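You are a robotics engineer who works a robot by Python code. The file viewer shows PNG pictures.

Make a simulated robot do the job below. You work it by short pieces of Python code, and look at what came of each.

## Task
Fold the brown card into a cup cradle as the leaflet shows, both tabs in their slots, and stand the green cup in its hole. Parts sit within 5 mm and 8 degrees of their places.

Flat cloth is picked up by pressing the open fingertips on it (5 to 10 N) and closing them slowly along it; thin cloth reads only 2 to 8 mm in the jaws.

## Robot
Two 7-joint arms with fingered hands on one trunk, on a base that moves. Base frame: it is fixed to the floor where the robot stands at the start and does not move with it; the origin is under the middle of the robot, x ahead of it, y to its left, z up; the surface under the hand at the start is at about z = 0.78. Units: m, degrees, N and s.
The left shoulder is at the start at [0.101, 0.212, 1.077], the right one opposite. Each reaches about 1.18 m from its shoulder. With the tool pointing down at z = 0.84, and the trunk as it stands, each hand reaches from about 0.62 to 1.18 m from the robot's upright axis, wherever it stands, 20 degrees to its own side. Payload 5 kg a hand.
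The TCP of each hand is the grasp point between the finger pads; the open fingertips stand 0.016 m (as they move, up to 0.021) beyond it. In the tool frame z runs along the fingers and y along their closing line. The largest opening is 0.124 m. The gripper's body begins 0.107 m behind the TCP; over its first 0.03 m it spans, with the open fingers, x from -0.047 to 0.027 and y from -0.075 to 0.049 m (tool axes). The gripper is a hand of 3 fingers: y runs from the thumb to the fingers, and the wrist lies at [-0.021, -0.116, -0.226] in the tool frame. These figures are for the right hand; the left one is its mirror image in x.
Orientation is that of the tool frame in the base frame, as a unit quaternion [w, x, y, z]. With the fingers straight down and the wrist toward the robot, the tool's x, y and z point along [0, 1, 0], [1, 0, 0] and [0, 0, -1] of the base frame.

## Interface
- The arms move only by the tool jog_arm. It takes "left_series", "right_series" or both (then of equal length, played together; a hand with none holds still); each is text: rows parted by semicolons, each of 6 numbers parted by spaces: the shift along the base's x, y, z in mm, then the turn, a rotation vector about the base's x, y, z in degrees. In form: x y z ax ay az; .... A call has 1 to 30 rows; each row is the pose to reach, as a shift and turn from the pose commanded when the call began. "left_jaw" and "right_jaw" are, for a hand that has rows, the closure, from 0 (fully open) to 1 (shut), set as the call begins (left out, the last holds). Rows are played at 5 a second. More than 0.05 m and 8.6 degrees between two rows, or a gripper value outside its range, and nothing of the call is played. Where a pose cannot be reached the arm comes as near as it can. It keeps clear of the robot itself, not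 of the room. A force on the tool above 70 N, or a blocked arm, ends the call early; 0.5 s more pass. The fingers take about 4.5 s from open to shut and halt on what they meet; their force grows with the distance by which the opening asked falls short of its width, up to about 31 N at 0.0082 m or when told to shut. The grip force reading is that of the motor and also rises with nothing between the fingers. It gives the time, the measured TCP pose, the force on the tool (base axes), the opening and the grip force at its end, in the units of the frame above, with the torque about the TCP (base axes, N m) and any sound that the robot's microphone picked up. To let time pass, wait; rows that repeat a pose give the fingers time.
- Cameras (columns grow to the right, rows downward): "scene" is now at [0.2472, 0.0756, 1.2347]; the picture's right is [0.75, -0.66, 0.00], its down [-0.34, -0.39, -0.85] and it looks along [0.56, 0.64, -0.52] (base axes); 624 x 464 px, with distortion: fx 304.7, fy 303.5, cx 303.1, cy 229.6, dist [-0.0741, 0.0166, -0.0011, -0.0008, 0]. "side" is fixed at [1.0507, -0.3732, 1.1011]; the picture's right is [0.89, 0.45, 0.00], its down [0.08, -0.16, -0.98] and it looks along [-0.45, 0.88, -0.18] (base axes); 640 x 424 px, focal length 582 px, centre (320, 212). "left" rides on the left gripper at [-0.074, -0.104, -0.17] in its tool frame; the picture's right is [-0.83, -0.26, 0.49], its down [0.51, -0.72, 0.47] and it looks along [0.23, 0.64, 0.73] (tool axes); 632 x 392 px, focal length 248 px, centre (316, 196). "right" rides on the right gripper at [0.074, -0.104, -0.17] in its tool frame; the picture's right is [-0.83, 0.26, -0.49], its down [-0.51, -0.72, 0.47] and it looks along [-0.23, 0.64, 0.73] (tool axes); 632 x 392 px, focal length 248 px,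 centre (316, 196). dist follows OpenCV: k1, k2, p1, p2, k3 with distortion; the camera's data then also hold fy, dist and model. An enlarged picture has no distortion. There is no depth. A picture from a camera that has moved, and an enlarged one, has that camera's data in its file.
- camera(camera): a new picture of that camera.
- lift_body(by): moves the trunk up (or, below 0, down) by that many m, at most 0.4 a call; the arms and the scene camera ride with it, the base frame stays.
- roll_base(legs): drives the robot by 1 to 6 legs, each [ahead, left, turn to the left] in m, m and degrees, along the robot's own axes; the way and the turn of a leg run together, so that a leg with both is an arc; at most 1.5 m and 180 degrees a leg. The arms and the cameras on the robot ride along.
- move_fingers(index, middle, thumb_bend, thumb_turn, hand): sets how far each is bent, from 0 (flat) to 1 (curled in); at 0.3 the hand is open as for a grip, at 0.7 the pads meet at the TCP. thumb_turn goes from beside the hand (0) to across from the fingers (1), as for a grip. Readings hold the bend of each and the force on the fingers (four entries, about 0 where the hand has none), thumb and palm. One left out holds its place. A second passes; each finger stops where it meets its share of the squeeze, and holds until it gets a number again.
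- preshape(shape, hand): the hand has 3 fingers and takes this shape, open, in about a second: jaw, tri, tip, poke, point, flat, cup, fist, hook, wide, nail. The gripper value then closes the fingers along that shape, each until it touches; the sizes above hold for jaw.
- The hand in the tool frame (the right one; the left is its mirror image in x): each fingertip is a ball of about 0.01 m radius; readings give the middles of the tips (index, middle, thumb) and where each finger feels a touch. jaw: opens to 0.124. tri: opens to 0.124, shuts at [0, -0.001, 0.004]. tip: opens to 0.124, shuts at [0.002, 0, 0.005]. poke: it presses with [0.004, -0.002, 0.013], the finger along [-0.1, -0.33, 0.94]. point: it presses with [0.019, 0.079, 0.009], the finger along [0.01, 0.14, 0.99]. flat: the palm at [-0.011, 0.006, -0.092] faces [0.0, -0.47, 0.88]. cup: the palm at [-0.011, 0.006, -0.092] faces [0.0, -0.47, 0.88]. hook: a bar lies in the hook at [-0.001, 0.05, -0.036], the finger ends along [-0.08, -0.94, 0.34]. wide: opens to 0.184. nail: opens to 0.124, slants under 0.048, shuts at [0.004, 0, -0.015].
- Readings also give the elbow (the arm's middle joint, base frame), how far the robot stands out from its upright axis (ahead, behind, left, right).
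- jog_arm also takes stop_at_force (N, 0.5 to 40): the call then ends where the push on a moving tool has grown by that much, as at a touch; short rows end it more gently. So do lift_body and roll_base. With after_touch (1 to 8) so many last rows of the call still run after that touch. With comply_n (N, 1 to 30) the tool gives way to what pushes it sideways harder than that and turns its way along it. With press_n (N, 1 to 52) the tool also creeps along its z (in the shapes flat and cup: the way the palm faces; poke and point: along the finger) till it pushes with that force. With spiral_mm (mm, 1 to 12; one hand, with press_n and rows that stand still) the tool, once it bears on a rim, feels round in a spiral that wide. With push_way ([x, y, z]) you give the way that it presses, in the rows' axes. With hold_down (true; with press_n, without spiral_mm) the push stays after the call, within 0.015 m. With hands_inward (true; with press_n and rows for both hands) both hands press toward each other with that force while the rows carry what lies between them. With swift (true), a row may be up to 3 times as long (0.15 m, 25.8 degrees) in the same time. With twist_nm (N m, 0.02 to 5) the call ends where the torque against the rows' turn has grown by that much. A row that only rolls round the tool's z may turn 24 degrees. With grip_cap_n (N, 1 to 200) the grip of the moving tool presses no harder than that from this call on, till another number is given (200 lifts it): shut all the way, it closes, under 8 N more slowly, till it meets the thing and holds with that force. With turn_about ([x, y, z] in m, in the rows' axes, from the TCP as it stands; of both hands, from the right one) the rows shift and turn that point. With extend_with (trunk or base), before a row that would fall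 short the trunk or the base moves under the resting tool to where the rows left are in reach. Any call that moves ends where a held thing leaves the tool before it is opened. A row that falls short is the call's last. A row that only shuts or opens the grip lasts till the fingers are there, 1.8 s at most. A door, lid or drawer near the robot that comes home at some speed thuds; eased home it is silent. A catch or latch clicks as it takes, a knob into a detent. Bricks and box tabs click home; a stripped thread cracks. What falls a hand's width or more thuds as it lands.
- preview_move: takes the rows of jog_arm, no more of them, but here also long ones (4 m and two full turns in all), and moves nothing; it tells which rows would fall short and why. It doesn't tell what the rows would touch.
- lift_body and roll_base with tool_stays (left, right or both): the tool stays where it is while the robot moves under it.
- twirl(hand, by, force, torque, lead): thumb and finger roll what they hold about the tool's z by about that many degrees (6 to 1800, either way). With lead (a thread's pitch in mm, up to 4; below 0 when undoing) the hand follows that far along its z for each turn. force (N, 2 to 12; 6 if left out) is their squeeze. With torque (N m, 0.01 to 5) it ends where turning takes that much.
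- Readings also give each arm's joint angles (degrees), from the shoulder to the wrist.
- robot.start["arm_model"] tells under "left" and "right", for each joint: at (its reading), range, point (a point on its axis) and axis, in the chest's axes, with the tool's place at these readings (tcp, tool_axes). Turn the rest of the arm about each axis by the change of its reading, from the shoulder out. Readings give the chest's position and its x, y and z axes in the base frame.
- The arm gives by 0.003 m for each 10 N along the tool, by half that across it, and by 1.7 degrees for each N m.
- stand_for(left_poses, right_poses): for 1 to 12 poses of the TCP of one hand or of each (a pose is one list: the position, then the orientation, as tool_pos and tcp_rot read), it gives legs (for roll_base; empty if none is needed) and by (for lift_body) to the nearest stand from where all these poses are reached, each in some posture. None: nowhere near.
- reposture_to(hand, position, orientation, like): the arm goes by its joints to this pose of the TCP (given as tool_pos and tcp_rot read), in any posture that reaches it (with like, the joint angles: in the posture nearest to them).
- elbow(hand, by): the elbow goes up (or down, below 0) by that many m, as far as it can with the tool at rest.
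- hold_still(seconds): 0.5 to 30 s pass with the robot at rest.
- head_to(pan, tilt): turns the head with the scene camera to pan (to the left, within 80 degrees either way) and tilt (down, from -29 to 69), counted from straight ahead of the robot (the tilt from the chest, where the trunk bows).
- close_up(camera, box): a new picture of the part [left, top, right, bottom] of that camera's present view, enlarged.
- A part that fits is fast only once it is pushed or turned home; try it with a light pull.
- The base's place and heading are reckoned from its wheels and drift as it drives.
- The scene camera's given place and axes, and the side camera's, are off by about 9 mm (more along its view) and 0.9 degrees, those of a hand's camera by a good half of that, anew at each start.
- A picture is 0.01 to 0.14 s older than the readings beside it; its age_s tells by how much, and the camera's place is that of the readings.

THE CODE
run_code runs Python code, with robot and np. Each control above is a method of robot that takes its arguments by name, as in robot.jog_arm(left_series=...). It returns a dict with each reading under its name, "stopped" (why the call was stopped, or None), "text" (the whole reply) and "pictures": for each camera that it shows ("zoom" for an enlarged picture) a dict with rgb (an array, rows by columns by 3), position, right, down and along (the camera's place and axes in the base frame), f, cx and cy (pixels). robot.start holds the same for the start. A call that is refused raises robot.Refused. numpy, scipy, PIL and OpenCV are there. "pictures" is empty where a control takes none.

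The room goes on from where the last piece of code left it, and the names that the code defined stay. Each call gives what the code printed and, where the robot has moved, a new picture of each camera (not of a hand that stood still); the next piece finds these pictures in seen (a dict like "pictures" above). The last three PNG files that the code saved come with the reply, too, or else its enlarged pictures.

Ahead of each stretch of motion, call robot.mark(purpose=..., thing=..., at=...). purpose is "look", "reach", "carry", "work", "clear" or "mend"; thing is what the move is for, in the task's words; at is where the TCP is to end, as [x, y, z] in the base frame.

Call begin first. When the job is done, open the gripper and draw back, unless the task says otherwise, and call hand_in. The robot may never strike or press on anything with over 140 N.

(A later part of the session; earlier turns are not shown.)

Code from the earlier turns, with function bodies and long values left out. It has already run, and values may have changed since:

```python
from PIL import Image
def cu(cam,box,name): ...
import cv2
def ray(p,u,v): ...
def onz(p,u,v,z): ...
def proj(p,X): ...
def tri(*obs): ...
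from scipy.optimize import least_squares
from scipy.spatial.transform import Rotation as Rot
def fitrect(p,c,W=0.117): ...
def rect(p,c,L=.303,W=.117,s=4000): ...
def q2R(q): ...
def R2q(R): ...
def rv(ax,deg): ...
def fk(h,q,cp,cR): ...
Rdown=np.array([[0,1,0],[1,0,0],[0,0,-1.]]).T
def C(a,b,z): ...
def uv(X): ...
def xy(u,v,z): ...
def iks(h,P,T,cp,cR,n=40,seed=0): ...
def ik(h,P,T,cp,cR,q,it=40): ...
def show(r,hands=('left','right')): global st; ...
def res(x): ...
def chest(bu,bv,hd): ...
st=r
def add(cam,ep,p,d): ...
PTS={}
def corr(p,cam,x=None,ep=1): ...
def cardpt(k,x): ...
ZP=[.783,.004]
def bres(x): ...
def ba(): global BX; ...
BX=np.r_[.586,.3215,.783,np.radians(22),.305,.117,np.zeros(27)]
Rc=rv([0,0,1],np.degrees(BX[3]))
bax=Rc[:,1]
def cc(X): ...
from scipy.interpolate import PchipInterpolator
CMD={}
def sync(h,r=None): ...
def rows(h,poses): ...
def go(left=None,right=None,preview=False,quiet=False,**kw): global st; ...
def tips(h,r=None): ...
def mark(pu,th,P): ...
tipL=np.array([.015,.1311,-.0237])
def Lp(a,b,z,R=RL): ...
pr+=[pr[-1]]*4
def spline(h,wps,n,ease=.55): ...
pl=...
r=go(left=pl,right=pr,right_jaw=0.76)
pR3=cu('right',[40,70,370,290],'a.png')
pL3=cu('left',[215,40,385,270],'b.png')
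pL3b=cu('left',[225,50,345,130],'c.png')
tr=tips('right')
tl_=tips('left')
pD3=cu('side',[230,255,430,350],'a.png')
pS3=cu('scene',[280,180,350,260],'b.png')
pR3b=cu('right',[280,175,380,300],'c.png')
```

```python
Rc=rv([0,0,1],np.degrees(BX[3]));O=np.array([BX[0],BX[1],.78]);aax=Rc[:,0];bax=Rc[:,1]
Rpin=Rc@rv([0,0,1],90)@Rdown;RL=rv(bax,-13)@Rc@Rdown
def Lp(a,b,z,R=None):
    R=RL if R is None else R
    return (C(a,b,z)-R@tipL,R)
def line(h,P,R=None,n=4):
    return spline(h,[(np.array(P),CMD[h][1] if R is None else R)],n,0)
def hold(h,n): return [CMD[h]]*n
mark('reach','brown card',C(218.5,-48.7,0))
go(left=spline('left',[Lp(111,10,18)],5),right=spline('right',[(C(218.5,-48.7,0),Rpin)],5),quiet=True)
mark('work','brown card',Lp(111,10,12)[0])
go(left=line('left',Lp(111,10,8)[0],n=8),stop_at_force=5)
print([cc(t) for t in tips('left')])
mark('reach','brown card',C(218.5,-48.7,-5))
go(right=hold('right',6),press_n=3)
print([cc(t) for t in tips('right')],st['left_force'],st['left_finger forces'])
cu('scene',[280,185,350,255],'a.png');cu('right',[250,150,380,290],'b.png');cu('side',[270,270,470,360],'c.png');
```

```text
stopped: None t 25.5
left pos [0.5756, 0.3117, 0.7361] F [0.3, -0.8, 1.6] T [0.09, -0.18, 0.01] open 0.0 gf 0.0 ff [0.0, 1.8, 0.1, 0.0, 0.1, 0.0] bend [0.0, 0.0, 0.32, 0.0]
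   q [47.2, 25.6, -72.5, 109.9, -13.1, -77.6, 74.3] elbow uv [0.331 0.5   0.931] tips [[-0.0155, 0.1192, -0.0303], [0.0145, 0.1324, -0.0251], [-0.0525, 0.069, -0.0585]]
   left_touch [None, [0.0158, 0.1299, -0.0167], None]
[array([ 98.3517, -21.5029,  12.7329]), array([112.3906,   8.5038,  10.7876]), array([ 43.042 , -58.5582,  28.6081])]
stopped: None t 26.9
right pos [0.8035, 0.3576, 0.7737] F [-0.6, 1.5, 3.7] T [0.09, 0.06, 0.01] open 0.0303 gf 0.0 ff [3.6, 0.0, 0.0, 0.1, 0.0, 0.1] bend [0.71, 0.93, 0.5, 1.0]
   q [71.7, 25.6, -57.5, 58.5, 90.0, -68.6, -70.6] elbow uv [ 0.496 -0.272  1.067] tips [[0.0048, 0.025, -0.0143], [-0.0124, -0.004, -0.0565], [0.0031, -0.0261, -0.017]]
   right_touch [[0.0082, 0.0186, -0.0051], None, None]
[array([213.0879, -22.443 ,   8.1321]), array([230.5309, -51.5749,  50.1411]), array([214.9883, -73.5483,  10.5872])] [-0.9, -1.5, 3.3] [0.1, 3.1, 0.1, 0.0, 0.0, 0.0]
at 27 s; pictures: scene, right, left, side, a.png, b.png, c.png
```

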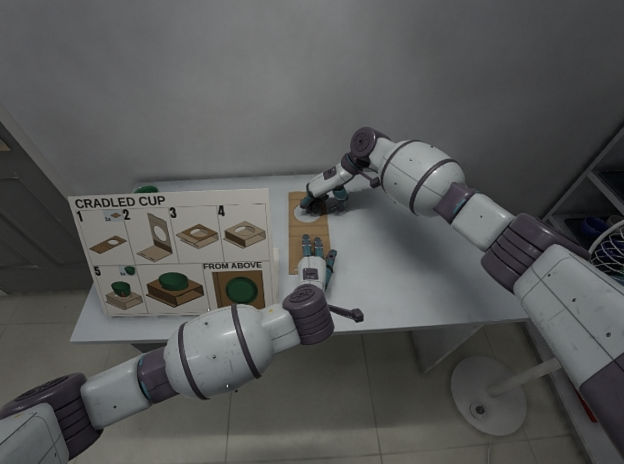

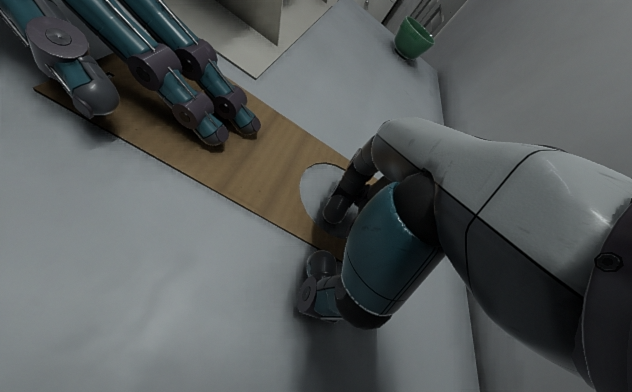

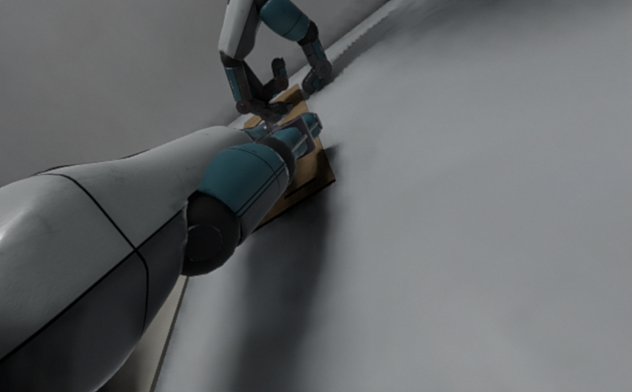

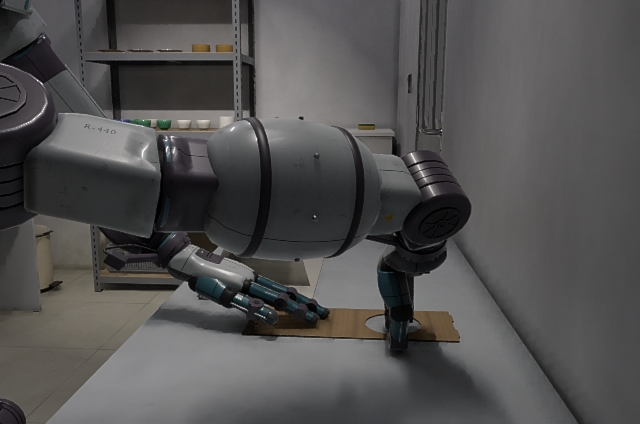

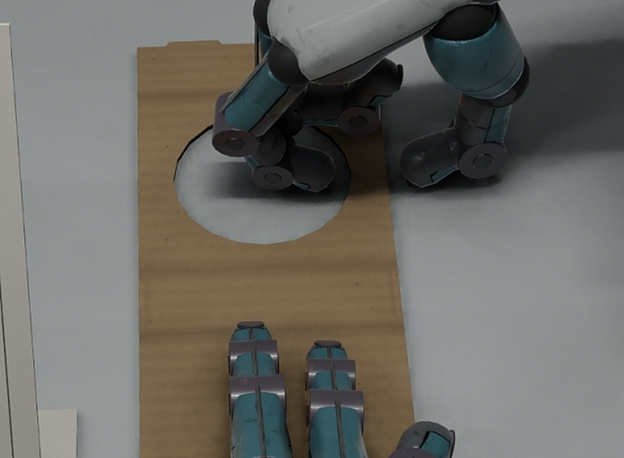

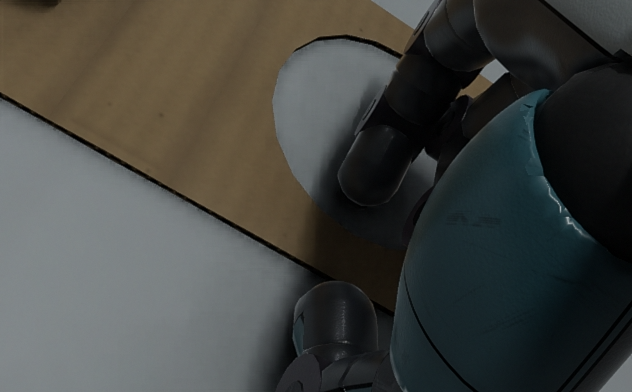

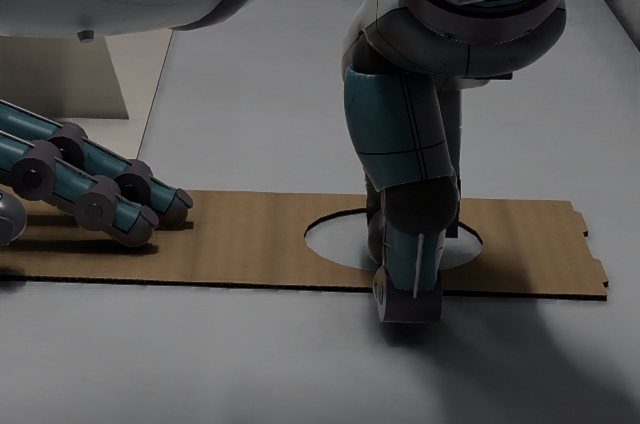

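```python
mark('reach','brown card',CMD['right'][0])
go(right=hold('right',10),press_n=3,right_jaw=1.0,grip_cap_n=5)
print([cc(t) for t in tips('right')],st['left_force'],st['left_finger forces'])
cu('scene',[290,190,345,230],'a.png');cu('right',[280,190,370,290],'b.png');cu('left',[240,50,340,130],'c.png');
```

```text
stopped: None t 30.7
right pos [0.8039, 0.3578, 0.7742] F [0.8, 1.1, 4.0] T [-0.01, 0.03, 0.0] open 0.0099 gf 5.2 ff [7.6, 0.0, 0.0, 0.0, 5.5, 0.1] bend [0.74, 0.99, 0.5, 1.0]
   q [71.8, 25.6, -57.5, 58.5, 89.8, -68.7, -70.5] elbow uv [ 0.496 -0.272  1.067] tips [[0.0055, 0.0144, -0.0153], [-0.0123, -0.0048, -0.0674], [0.0026, -0.0184, -0.0159]]
   right_touch [[0.0033, 0.007, -0.0061], None, [-0.002, -0.0098, -0.0068]]
[array([212.9103, -32.9711,   9.5585]), array([230.9298, -52.2802,  61.5426]), array([215.8713, -65.7673,  10.059 ])] [0.7, 0.1, 2.1] [0.0, 2.5, 0.0, 0.0, 0.0, 0.0]
at 31 s; pictures: scene, right, side, a.png, b.png, c.png
```

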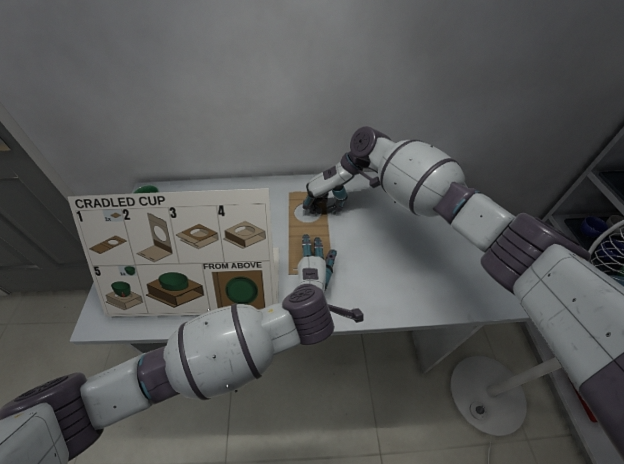

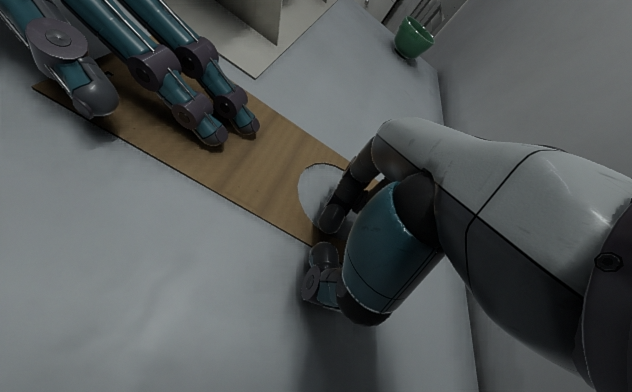

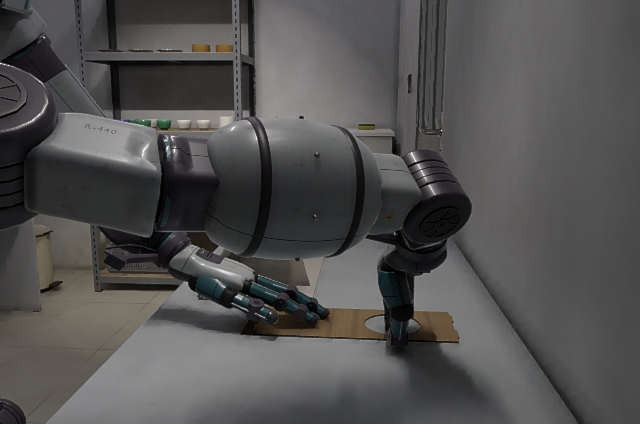

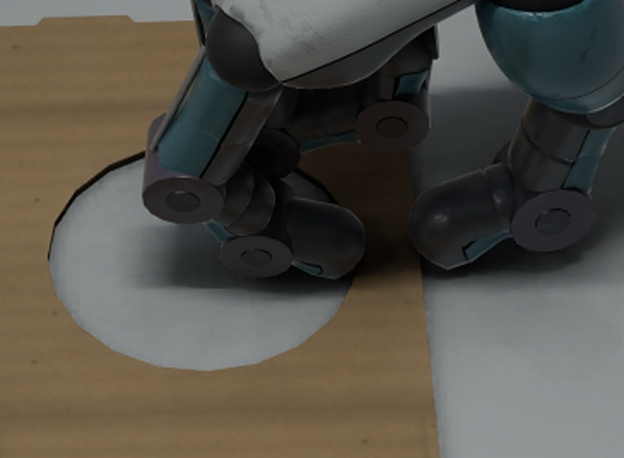

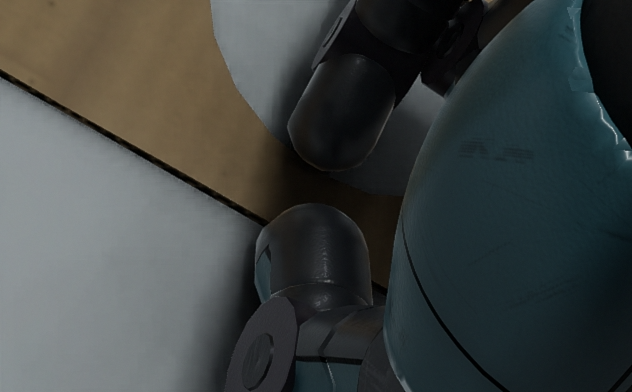

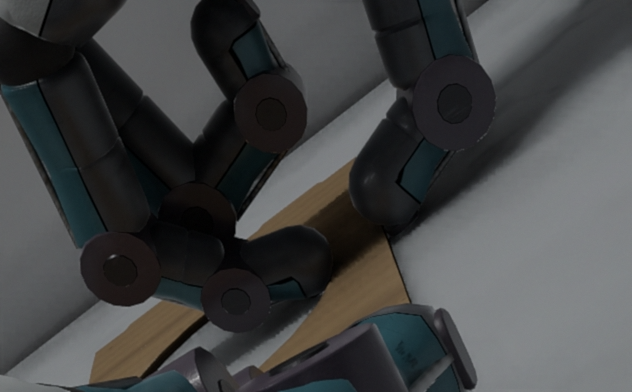

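```python
def arc(h,piv,deg,n,frac=1.0,pt=None):
    P0,R0_=CMD[h];pt=np.zeros(3) if pt is None else np.array(pt);G=P0+R0_@pt;out=[]
    for t in np.arange(1,n+1)/n:
        Gt=piv+rv(bax,-deg*t)@(G-piv);Rt=rv(bax,-deg*t*frac)@R0_
        out.append((Gt-Rt@pt,Rt))
    return out
H1=C(123.5,0,1)
pr=arc('right',H1,16,6)
mark('work','brown card',pr[-1][0])
pl=line('left',CMD['left'][0]+[0,0,-.003],n=2);pl+=[pl[-1]]*4
go(left=pl,right=pr)
print([cc(t) for t in tips('right')])
cu('side',[230,250,480,360],'a.png');cu('left',[220,30,340,130],'c.png');
```

```text
stopped: None t 32.3
left pos [0.5751, 0.3118, 0.7352] F [-0.5, 0.5, 3.8] T [0.27, -0.45, 0.01] open 0.0 gf 0.1 ff [0.0, 4.4, 0.1, 0.1, 0.0, 0.0] bend [0.0, 0.0, 0.32, 0.0]
   q [47.0, 25.6, -72.7, 109.7, -14.1, -77.3, 74.6] elbow uv [0.33  0.499 0.933] tips [[-0.0155, 0.1192, -0.0303], [0.0151, 0.1312, -0.0238], [-0.0525, 0.069, -0.0585]]
   left_touch [None, [0.0147, 0.1288, -0.0168], None]
right pos [0.803, 0.3574, 0.8008] F [0.0, -0.7, -1.3] T [0.0, 0.01, 0.03] open 0.0097 gf 5.2 ff [4.4, 0.0, 0.0, 0.0, 4.2, 0.0] bend [0.74, 0.99, 0.5, 1.0]
   q [67.1, 33.0, -56.8, 76.3, 80.4, -56.1, -66.7] elbow uv [ 0.457 -0.331  1.056] tips [[0.0054, 0.0131, -0.0137], [-0.0123, -0.0048, -0.0674], [0.0026, -0.0184, -0.0159]]
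   right_touch [[0.0006, 0.0058, -0.006], None, [-0.0031, -0.01, -0.0057]]
[array([208.4824, -34.2381,  32.4975]), array([210.7294, -52.1598,  88.9878]), array([210.4879, -65.7444,  35.3723])]
at 32 s; pictures: scene, right, side, a.png, c.png
```

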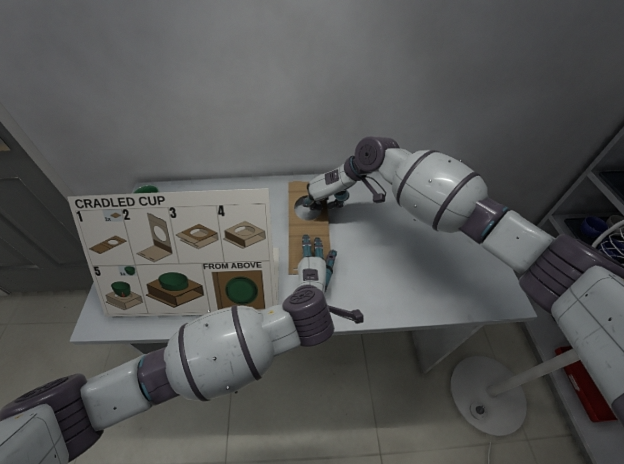

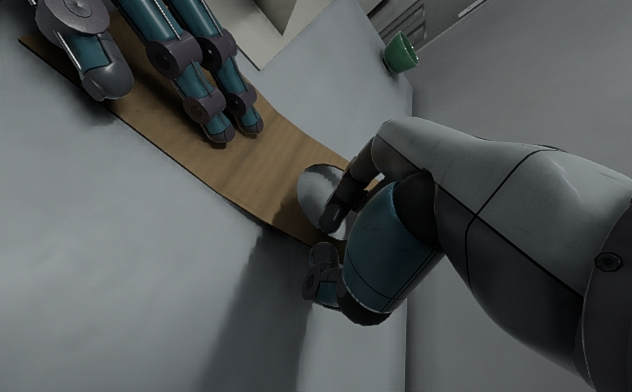

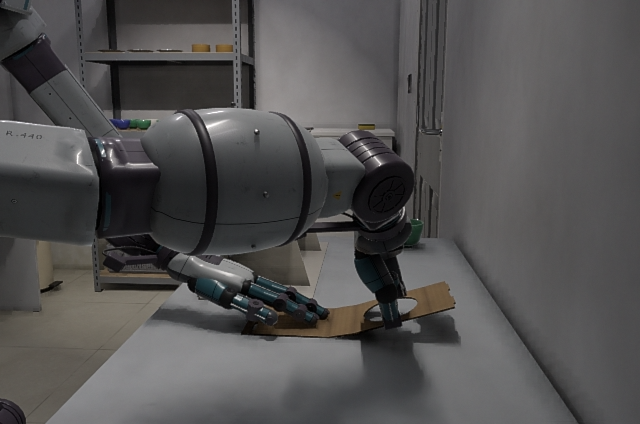

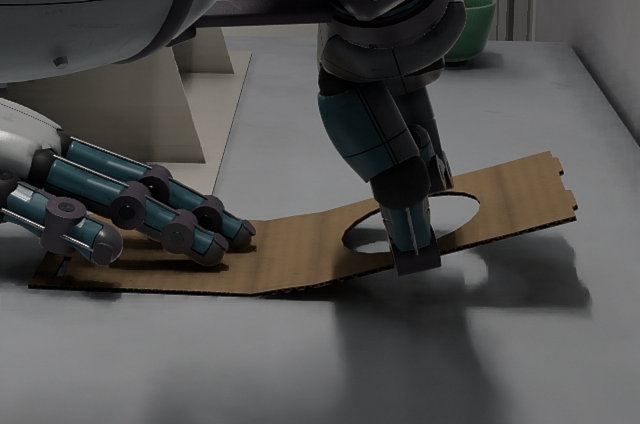

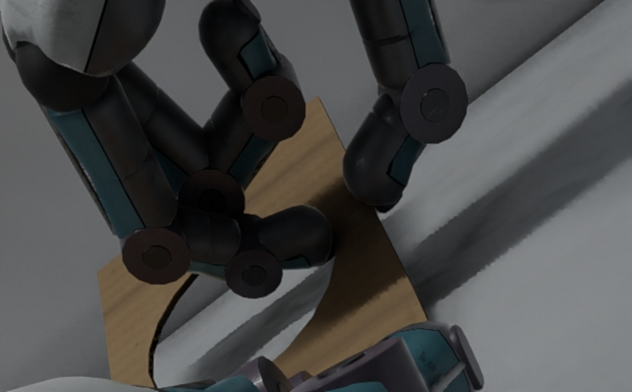

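```python
gp=[0.001,-.002,-.006]
pr=arc('right',H1,46,12,frac=.87,pt=gp)
mark('work','brown card',pr[-1][0])
go(right=pr)
r=robot.hold_still(seconds=1.0);print(r['text'])
cu('side',[200,190,480,360],'a.png');
```

```text
stopped: None t 35.3
right pos [0.7646, 0.3411, 0.8611] F [-0.1, 0.5, -1.4] T [0.03, 0.0, 0.04] open 0.0079 gf 5.0 ff [4.7, 0.0, 0.0, 0.0, 4.2, 0.1] bend [0.74, 0.99, 0.5, 1.0]
   q [49.2, 43.1, -50.5, 104.8, 37.1, -29.2, -53.7] elbow uv [ 0.341 -0.405  1.014] tips [[0.004, 0.0142, -0.0125], [-0.0123, -0.0048, -0.0674], [0.0026, -0.0184, -0.0159]]
   right_touch [[-0.0008, 0.0066, -0.0048], None, [-0.002, -0.0097, -0.0059]]
clock: 36.3
left_tool_pos: [0.5764, 0.313, 0.7349]
left_tcp_rot: [0.07, 0.558, 0.821, 0.104]
left_force: [-0.2, -0.3, 8.6]
left_mean force: [-0.25, -0.42, 6.04]
left_ft_torque: [0.49, -0.85, -0.03]
left_opening: 0.0
left_grip_force: 0.1
left_shape: flat
left_bend: [0.0, 0.0, 0.32, 0.0]
left_finger forces: [0.1, 8.0, 0.0, 0.0, 0.1, 0.0]
left_fingertips: [[-0.0155, 0.1192, -0.0303], [0.0144, 0.1298, -0.0217], [-0.0525, 0.069, -0.0585]]
left_touch: [-, [0.0137, 0.1275, -0.0144], -]
left_joint angles: [46.9, 25.7, -72.8, 109.8, -14.7, -77.1, 74.7]
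left_elbow: [0.1071, 0.589, 0.9345]
right_tool_pos: [0.7643, 0.341, 0.8615]
right_tcp_rot: [0.463, -0.165, 0.867, 0.087]
right_force: [0.1, -0.2, -1.5]
right_mean force: [-0.07, 0.3, -1.57]
right_ft_torque: [0.02, 0.04, 0.01]
right_opening: 0.0079
right_grip_force: 4.8
right_shape: nail
right_bend: [0.74, 0.99, 0.5, 1.0]
right_finger forces: [4.5, 0.0, 0.0, 0.0, 4.4, 0.0]
right_fingertips: [[0.004, 0.0142, -0.0125], [-0.0123, -0.0048, -0.0674], [0.0026, -0.0184, -0.0159]]
right_touch: [[-0.0008, 0.0073, -0.0061], -, [-0.0017, -0.01, -0.0063]]
right_joint angles: [49.2, 43.0, -50.5, 104.8, 37.1, -29.2, -53.7]
right_elbow: [0.4724, -0.2391, 1.0139]
trunk travel left (down, up): [-0.505, 0.059]
robot x, y, heading: [0.0236, 0.1235, 24.6]
stands out: [0.763, 0.26, 0.469, 0.614]
chest position: [0.0493, 0.137, 1.3256]
chest axes: [[0.8604, 0.3952, -0.3217], [-0.4174, 0.9087, 0.0], [0.2923, 0.1343, 0.9468]]
head pan, tilt: [-5.1, 50.1]
at 36 s; pictures: scene, right, side, a.png
```

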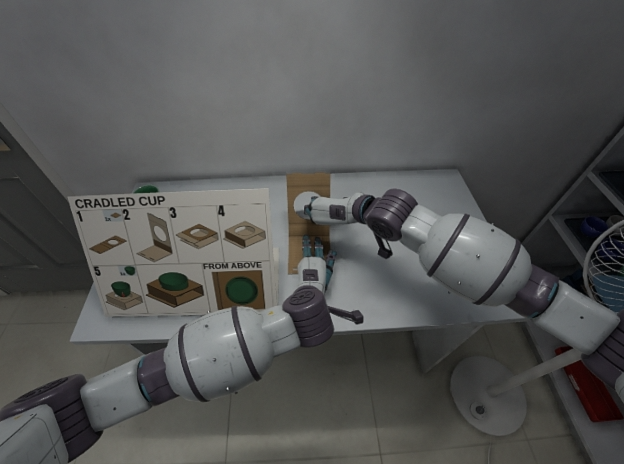

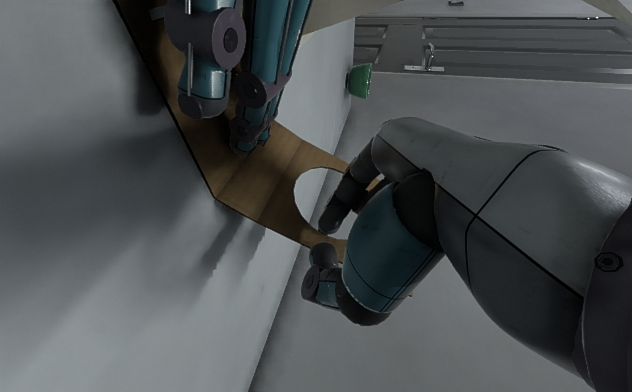

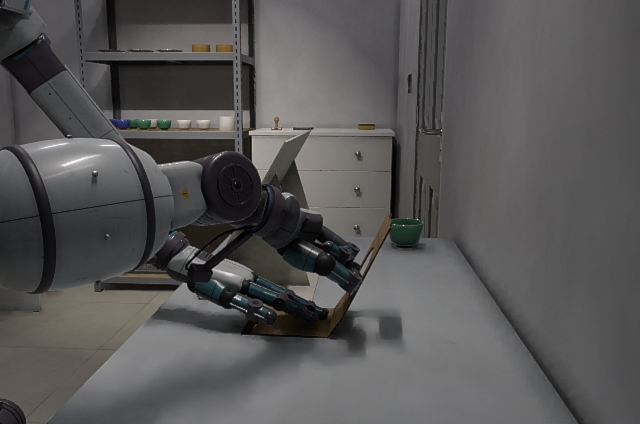

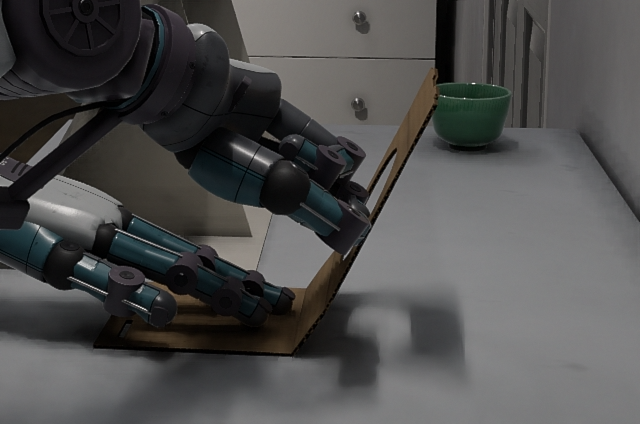

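```python
def onb(p,cam,u,v,b=-57.5):
    o,d=ray(corr(p,cam),u,v);o=cc(o);d=Rc.T@d;return (o+d*(b-o[1])/d[1])[[0,2]]
def prof(p,cam,pts,b=-57.5):
    X=np.array([onb(p,cam,*q,b) for q in pts]);D=np.diff(X,axis=0)
    print('pts',X.round(1).tolist());print('len',np.linalg.norm(D,axis=1).round(1),'ang',np.degrees(np.arctan2(D[:,1],D[:,0])).round(1))
pr=arc('right',H1,35,10,frac=.42,pt=gp)
mark('work','brown card',pr[-1][0])
r=go(right=pr+[pr[-1]]*2);print(r.get('right_mean force'),r['left_force'],r['left_touch'])
pD4=cu('side',[200,190,480,360],'a.png');cu('right',[200,130,400,300],'b.png');
```

```text
stopped: stopped in row 12 (right hand): the held thing left the tool; the commanded pose is now the measured one t 39.7
right pos [0.712, 0.3209, 0.874] F [-0.5, 0.4, 0.0] T [-0.01, 0.0, 0.01] open 0.0 gf 4.3 ff [0.1, 0.0, 0.0, 0.0, 0.1, 0.1] bend [0.75, 0.93, 0.55, 1.0]
   q [33.1, 41.4, -40.4, 112.9, 15.7, -21.7, -52.4] elbow uv [ 0.251 -0.402  0.963] tips [[0.0061, 0.0078, -0.0144], [-0.0125, -0.0038, -0.0574], [0.004, -0.0095, -0.0161]]
[0.18, 0.09, -0.17] [0.7, 1.5, 3.3] [None, [0.0148, 0.1287, -0.0156], None]
at 40 s; pictures: scene, right, side, a.png, b.png
```

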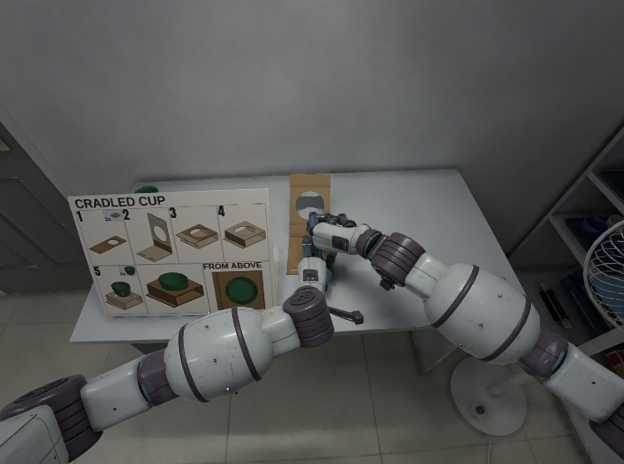

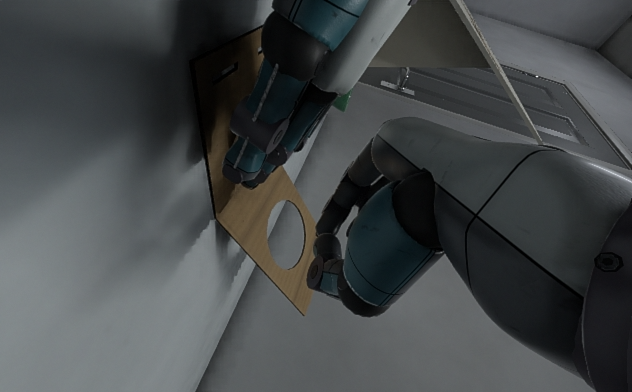

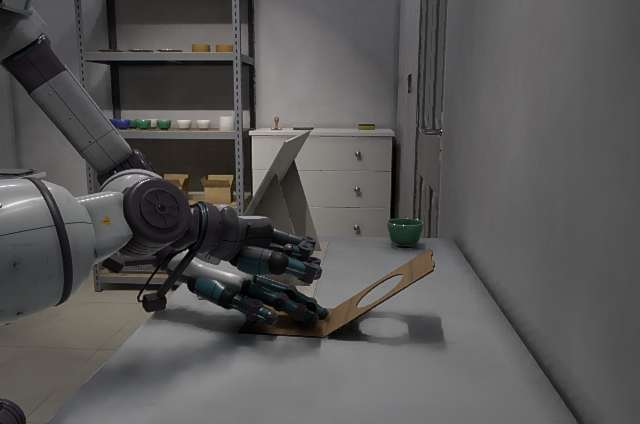

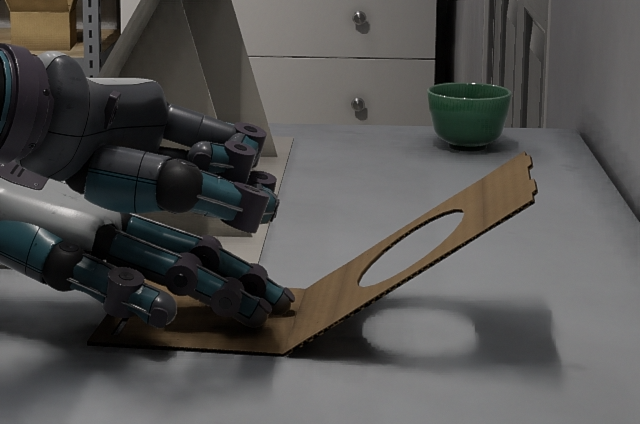

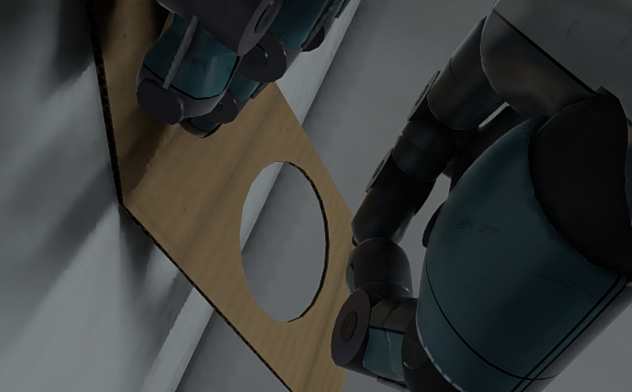

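```python
CR=[123.7,158.3,269.5];LEN=303;HW=57.5
def cardX(s,b,x,t=0):
    # s along the flat card, b across, t offset toward the inner face; x=(a0,b0,yaw,th1,th2,th3)
    p=np.array([0,1.0]);ang=0;last=0
    for c,th in zip(CR,x[3:6]):
        if s>c:
            p=p+(c-last)*np.array([np.cos(ang),np.sin(ang)]);last=c;ang+=np.radians(th)
    p=p+(s-last)*np.array([np.cos(ang),np.sin(ang)])+t*np.array([-np.sin(ang),np.cos(ang)])
    y=np.radians(x[2]);pa=p[0]-CR[0]
    return C(x[0]+CR[0]+pa*np.cos(y)-b*np.sin(y),x[1]+pa*np.sin(y)+b*np.cos(y),p[1])
def fitcard(obs,x0,free=range(6)):
    free=list(free);x0=np.array(x0,float)
    def f(z):
        x=x0.copy();x[free]=z;r=[]
        for p,cam,(s,b,t),px in obs: r+=list((proj(corr(p,cam),cardX(s,b,x,t))-px)/p['f']*1000)
        return np.r_[r,(z-x0[free])*.02]
    o=least_squares(f,x0[free]);x=x0.copy();x[free]=o.x;print('card',x.round(1),'res',o.fun[:2*len(obs)].round(1));return x
def overlay(p,cam,x,name,t=1.5,gain=1.4):
    im=np.clip(p['rgb']*gain,0,255).astype(np.uint8);im=cv2.resize(im,None,fx=2,fy=2,interpolation=cv2.INTER_CUBIC);q=corr(p,cam)
    def pl(L,col):
        P=np.array([proj(q,cardX(s,b,x,t)) for s,b in L])*2
        cv2.polylines(im,[np.round(P*8).astype(np.int32)],False,col,1,cv2.LINE_AA,3)
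    E=[0]+CR+[LEN]
    for s0,s1 in zip(E,E[1:]): pl([(s0+.01,-HW),(s1,-HW),(s1,HW),(s0+.01,HW),(s0+.01,-HW)],(255,0,0))
    pl([(214+40.7*np.cos(k),40.7*np.sin(k)) for k in np.linspace(0,2*np.pi,40)],(255,255,0))
    for sg in(1,-1):
        pl([(11.3,15*sg),(16,15*sg),(16,45*sg),(11.3,45*sg),(11.3,15*sg)],(0,255,255))
        pl([(303,16.5*sg),(306,18*sg),(306,42*sg),(303,43.5*sg)],(0,255,0))
    Image.fromarray(im).save(name)
prof(pD4,'side',[(88,344),(286,353),(534,201)])
pS4=cu('scene',[270,165,360,285],'a.png')
pR4=cu('right',[170,20,340,330],'b.png')
X=fitcard([(pD4,'side',(0,-HW,1.5),(88,343)),(pD4,'side',(303,-HW,1.5),(533,200)),(pD4,'side',(303,HW,1.5),(525,152)),(seen['right'],'right',(0,-HW,1.5),(193,61)),(seen['right'],'right',(303,-HW,0),(304,316)),(seen['right'],'right',(123.7,-HW,0),(216,218))],[0,0,0,32,0,0])
overlay(pS4,'scene',X,'a.png');overlay(pD4,'side',X,'c.png');overlay(pR4,'right',X,'b.png')
```

```text
pts [[-5.0, 4.4], [117.7, 2.9], [263.8, 102.9]]
len [122.8 177. ] ang [-0.7 34.4]
card [-3.3 -3.1 -4.  36.   0.  -1. ] res [-0.8  0.3 -1.5 -0.1 -0.4 -0.1  2.   1.1 -0.4 -1.7 -6.8 -1.6]
at 40 s; pictures: a.png, c.png, b.png
```

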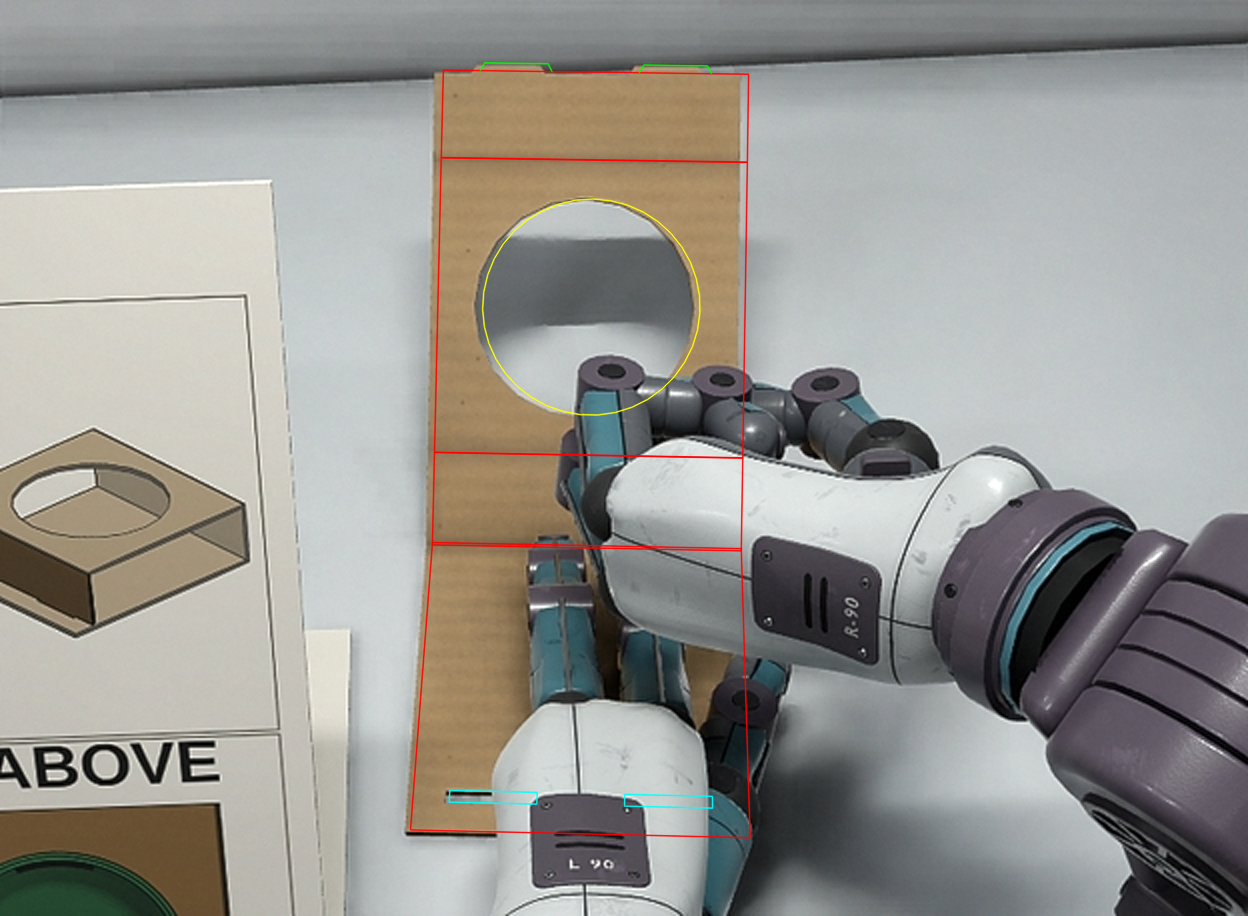

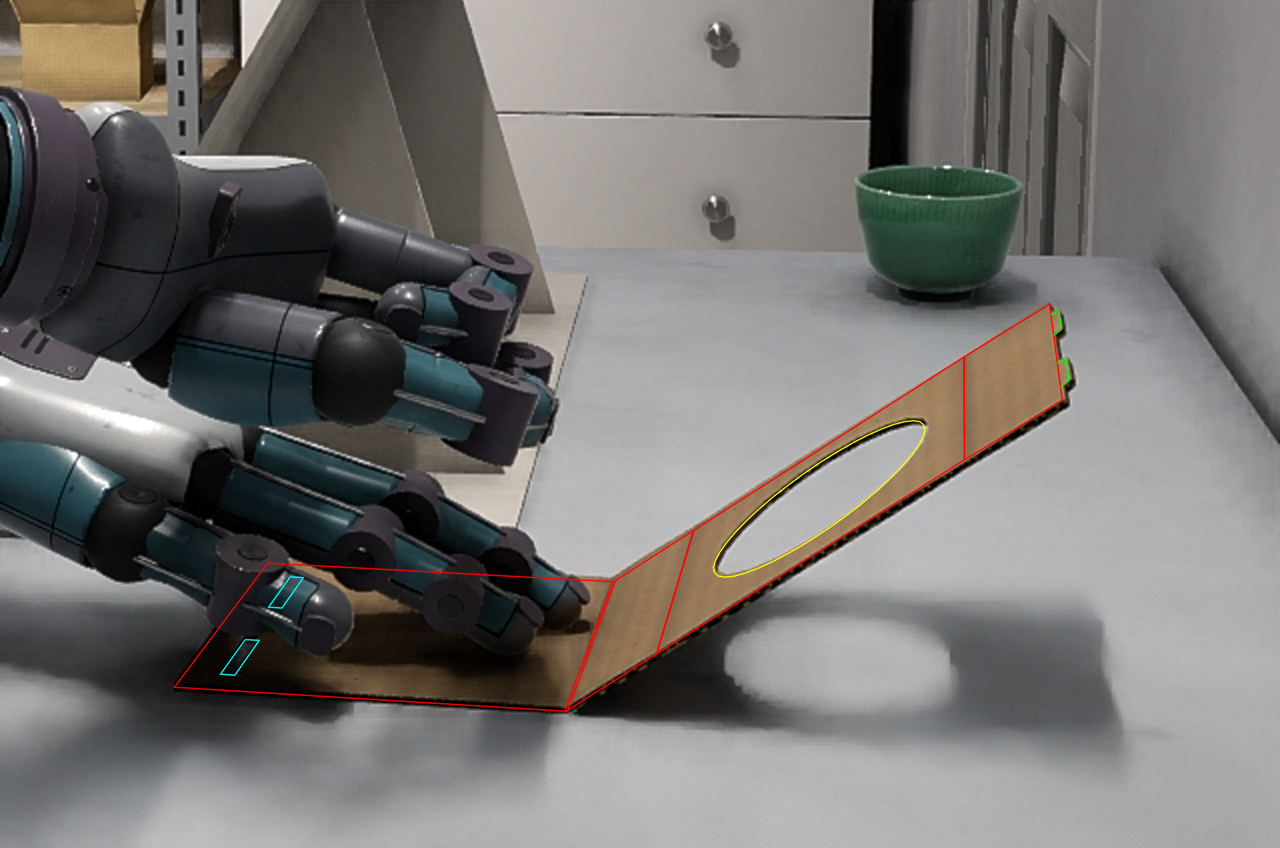

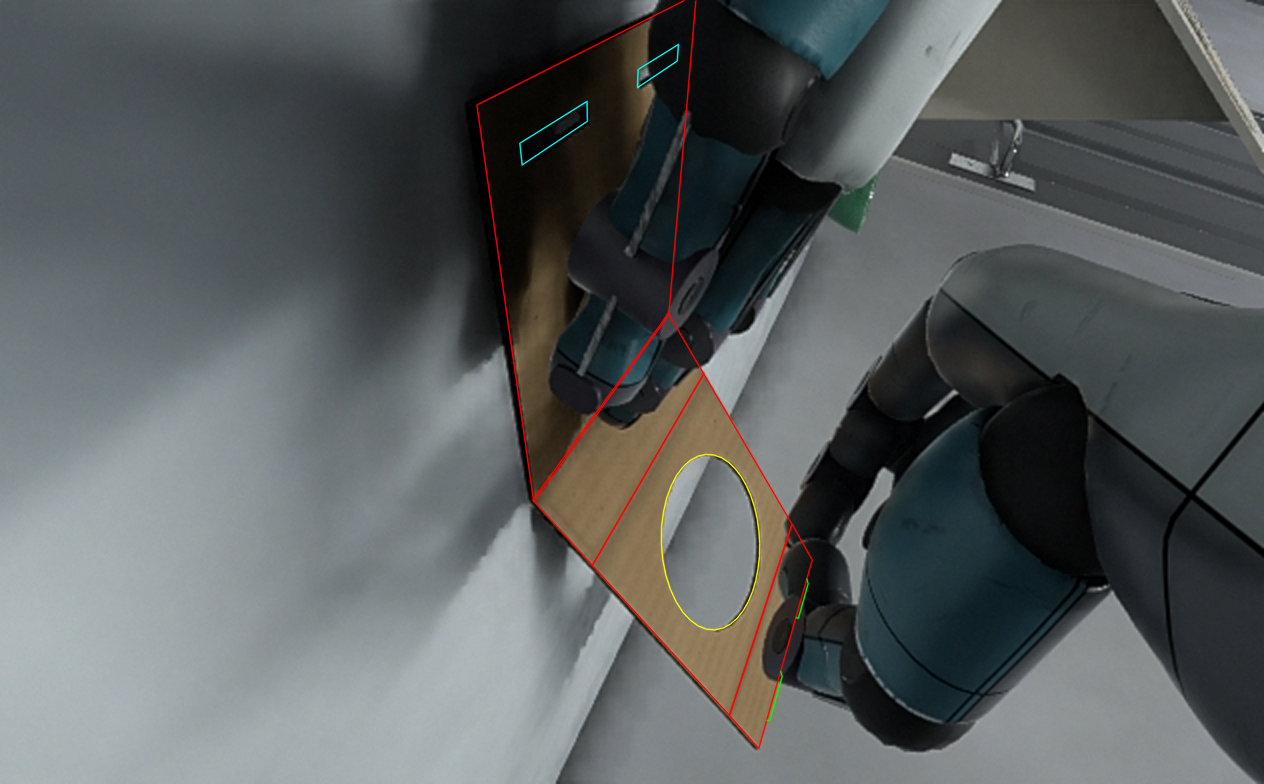

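```python
tipRi=np.array([.0155,.118,-.029]);tipRm=np.array([-.015,.1311,-.0237])
def Rflat(yaw,tilt=13,roll=0):
    Z=Rc@rv([0,0,1],yaw)
    return Z@rv([1,0,0],roll)@rv([0,1,0],-tilt)@Rdown
RP=Rflat(90)
def Rp(a,b,z,R=None,tip=tipRi):
    R=RP if R is None else R
    return (C(a,b,z)-R@tip,R)
RL2=Rflat(-3,13,6)
pr=spline('right',[(C(135,-140,100),rv(bax,-48)@Rpin),Rp(205,-85,100)],16)
pl=[Lp(110,10,10),Lp(107,9,15,Rflat(-.5,13,1)),Lp(102,7,16,Rflat(-1.3,13,2.7)),Lp(97,5,16,Rflat(-2.2,13,4.4)),Lp(93,3,14,RL2),Lp(92,3,11,RL2),Lp(92,3,8,RL2),Lp(92,3,6,RL2),Lp(92,3,5,RL2)];pl+=[pl[-1]]*7
mark('mend','brown card',pr[-1][0])
go(left=pl,right=pr)
r=robot.preshape(shape='flat',hand='right');st=r
pr=spline('right',[Rp(208,-82,45),Rp(208,-62,22),Rp(205,-40,18)],10)
mark('reach','brown card',pr[-1][0])
go(right=pr)
print([cc(t) for t in tips('right')],[cc(t) for t in tips('left')],st['left_force'],st['left_finger forces'])
pD5=cu('side',[200,190,480,360],'a.png');cu('scene',[270,165,380,285],'b.png');cu('left',[200,0,400,200],'c.png');
```

```text
stopped: None t 43.6
left pos [0.5561, 0.3097, 0.7346] F [-0.1, 0.0, 3.7] T [0.02, -0.39, -0.03] open 0.0 gf 0.0 ff [3.3, 0.4, 0.0, 0.1, 0.0, 0.0] bend [0.0, 0.0, 0.32, 0.0]
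   q [47.5, 26.0, -75.6, 111.4, -16.3, -80.2, 70.6] elbow uv [0.33  0.502 0.933] tips [[-0.0158, 0.1181, -0.0288], [0.0156, 0.1298, -0.0235], [-0.0525, 0.069, -0.0585]]
   left_touch [[-0.017, 0.1156, -0.0212], None, None]
right pos [0.8597, 0.2228, 0.8242] F [-0.9, 0.8, -0.1] T [0.01, 0.01, -0.02] open 0.0 gf 3.2 ff [0.0, 0.1, 0.1, 0.1, 0.1, 0.1] bend [0.76, 0.97, 0.53, 1.0]
   q [72.5, 37.2, -56.0, 54.7, 112.3, -73.9, -87.5] elbow uv [ 0.465 -0.363  1.098] tips [[0.0057, 0.0053, -0.0148], [-0.0111, -0.0036, -0.0635], [0.0037, -0.0105, -0.0169]]
stopped: None t 47.0
right pos [0.8432, 0.2648, 0.7416] F [0.3, 0.4, -0.4] T [0.03, 0.05, -0.07] open 0.1191 gf 0.0 ff [0.0, 0.6, 0.0, 0.0, 0.1, 0.1] bend [0.0, 0.0, 0.7, 0.0]
   q [70.0, 30.0, -56.4, 46.1, 110.6, -70.5, -93.1] elbow uv [ 0.476 -0.31   1.065] tips [[0.0161, 0.1182, -0.0298], [-0.0144, 0.1314, -0.0241], [0.0509, 0.0685, -0.0589]]
   right_touch [None, [-0.0156, 0.1402, -0.0213], None]
[array([204.6237, -39.7364,  17.1703]), array([235.1511, -25.6512,  14.5883]), array([169.7151, -94.6351,  34.3594])] [array([ 75.9999, -28.4784,  11.1149]), array([91.1173,  0.9086, 11.3747]), array([ 19.0706, -63.3065,  22.1052])] [-0.9, -0.6, 2.7] [2.3, 0.4, 0.0, 0.0, 0.0, 0.0]
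at 47 s; pictures: scene, right, left, side, a.png, b.png, c.png
```

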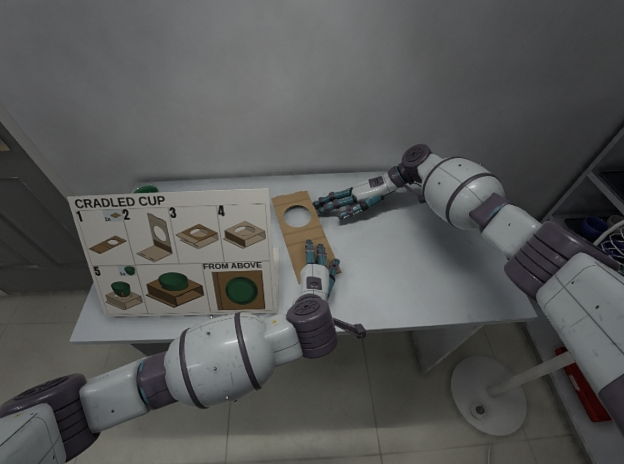

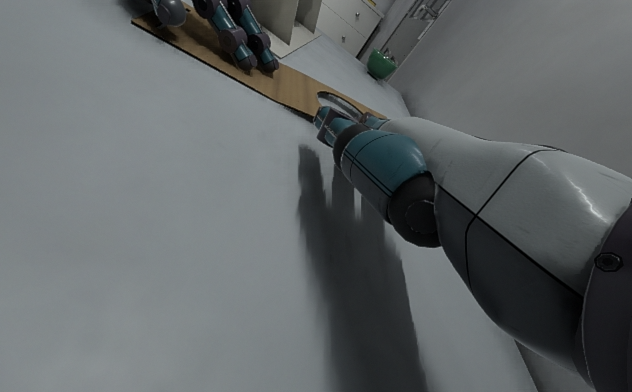

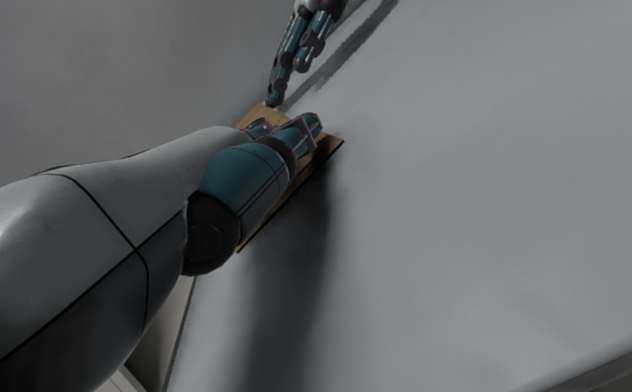

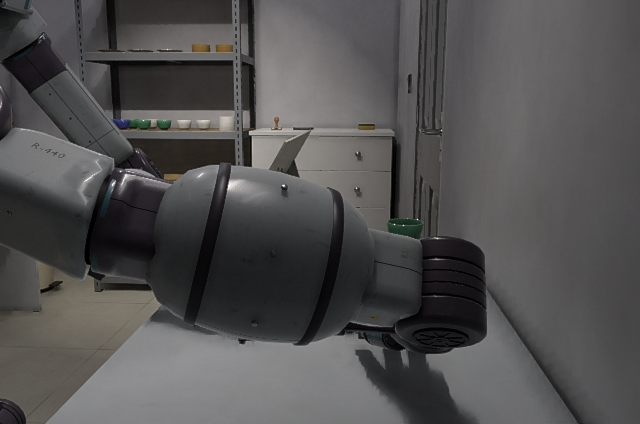

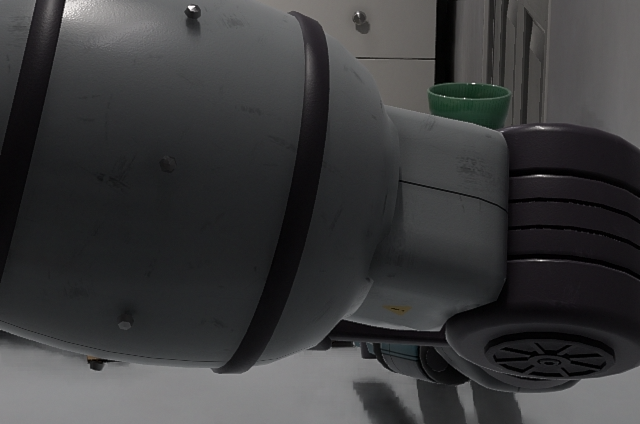

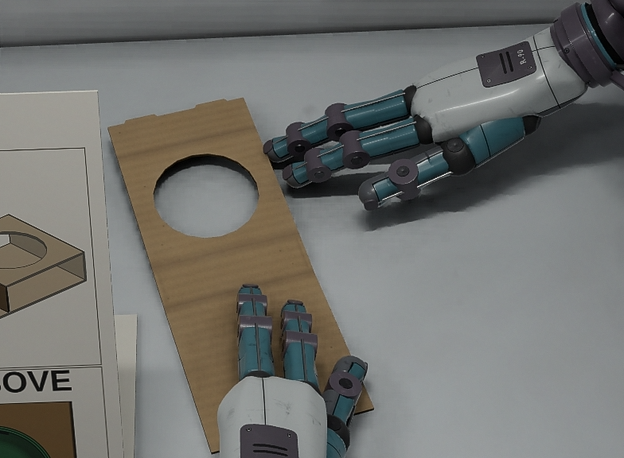

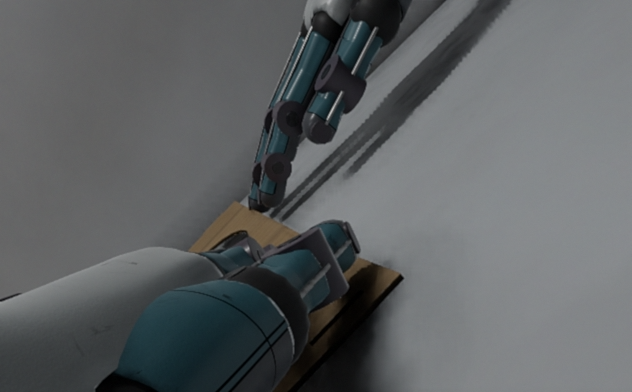

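```python
P=CMD['right'][0]-bax*.014
mark('mend','brown card',P)
go(right=line('right',P,n=3))
pS5=cu('scene',[255,165,365,285],'b.png');pL5=cu('left',[180,0,400,260],'c.png');pR5=cu('right',[120,0,420,160],'a.png')
```

```text
stopped: None t 48.2
right pos [0.8485, 0.2498, 0.7419] F [0.5, 0.2, -0.2] T [-0.01, 0.02, 0.01] open 0.1191 gf 0.0 ff [0.1, 0.0, 0.0, 0.1, 0.1, 0.0] bend [0.0, 0.0, 0.7, 0.0]
   q [70.5, 31.0, -57.5, 45.6, 112.2, -70.9, -94.3] elbow uv [ 0.476 -0.316  1.069] tips [[0.0161, 0.1182, -0.0298], [-0.0144, 0.1314, -0.0241], [0.0509, 0.0685, -0.0589]]
at 48 s; pictures: scene, right, left, side, b.png, c.png, a.png
```

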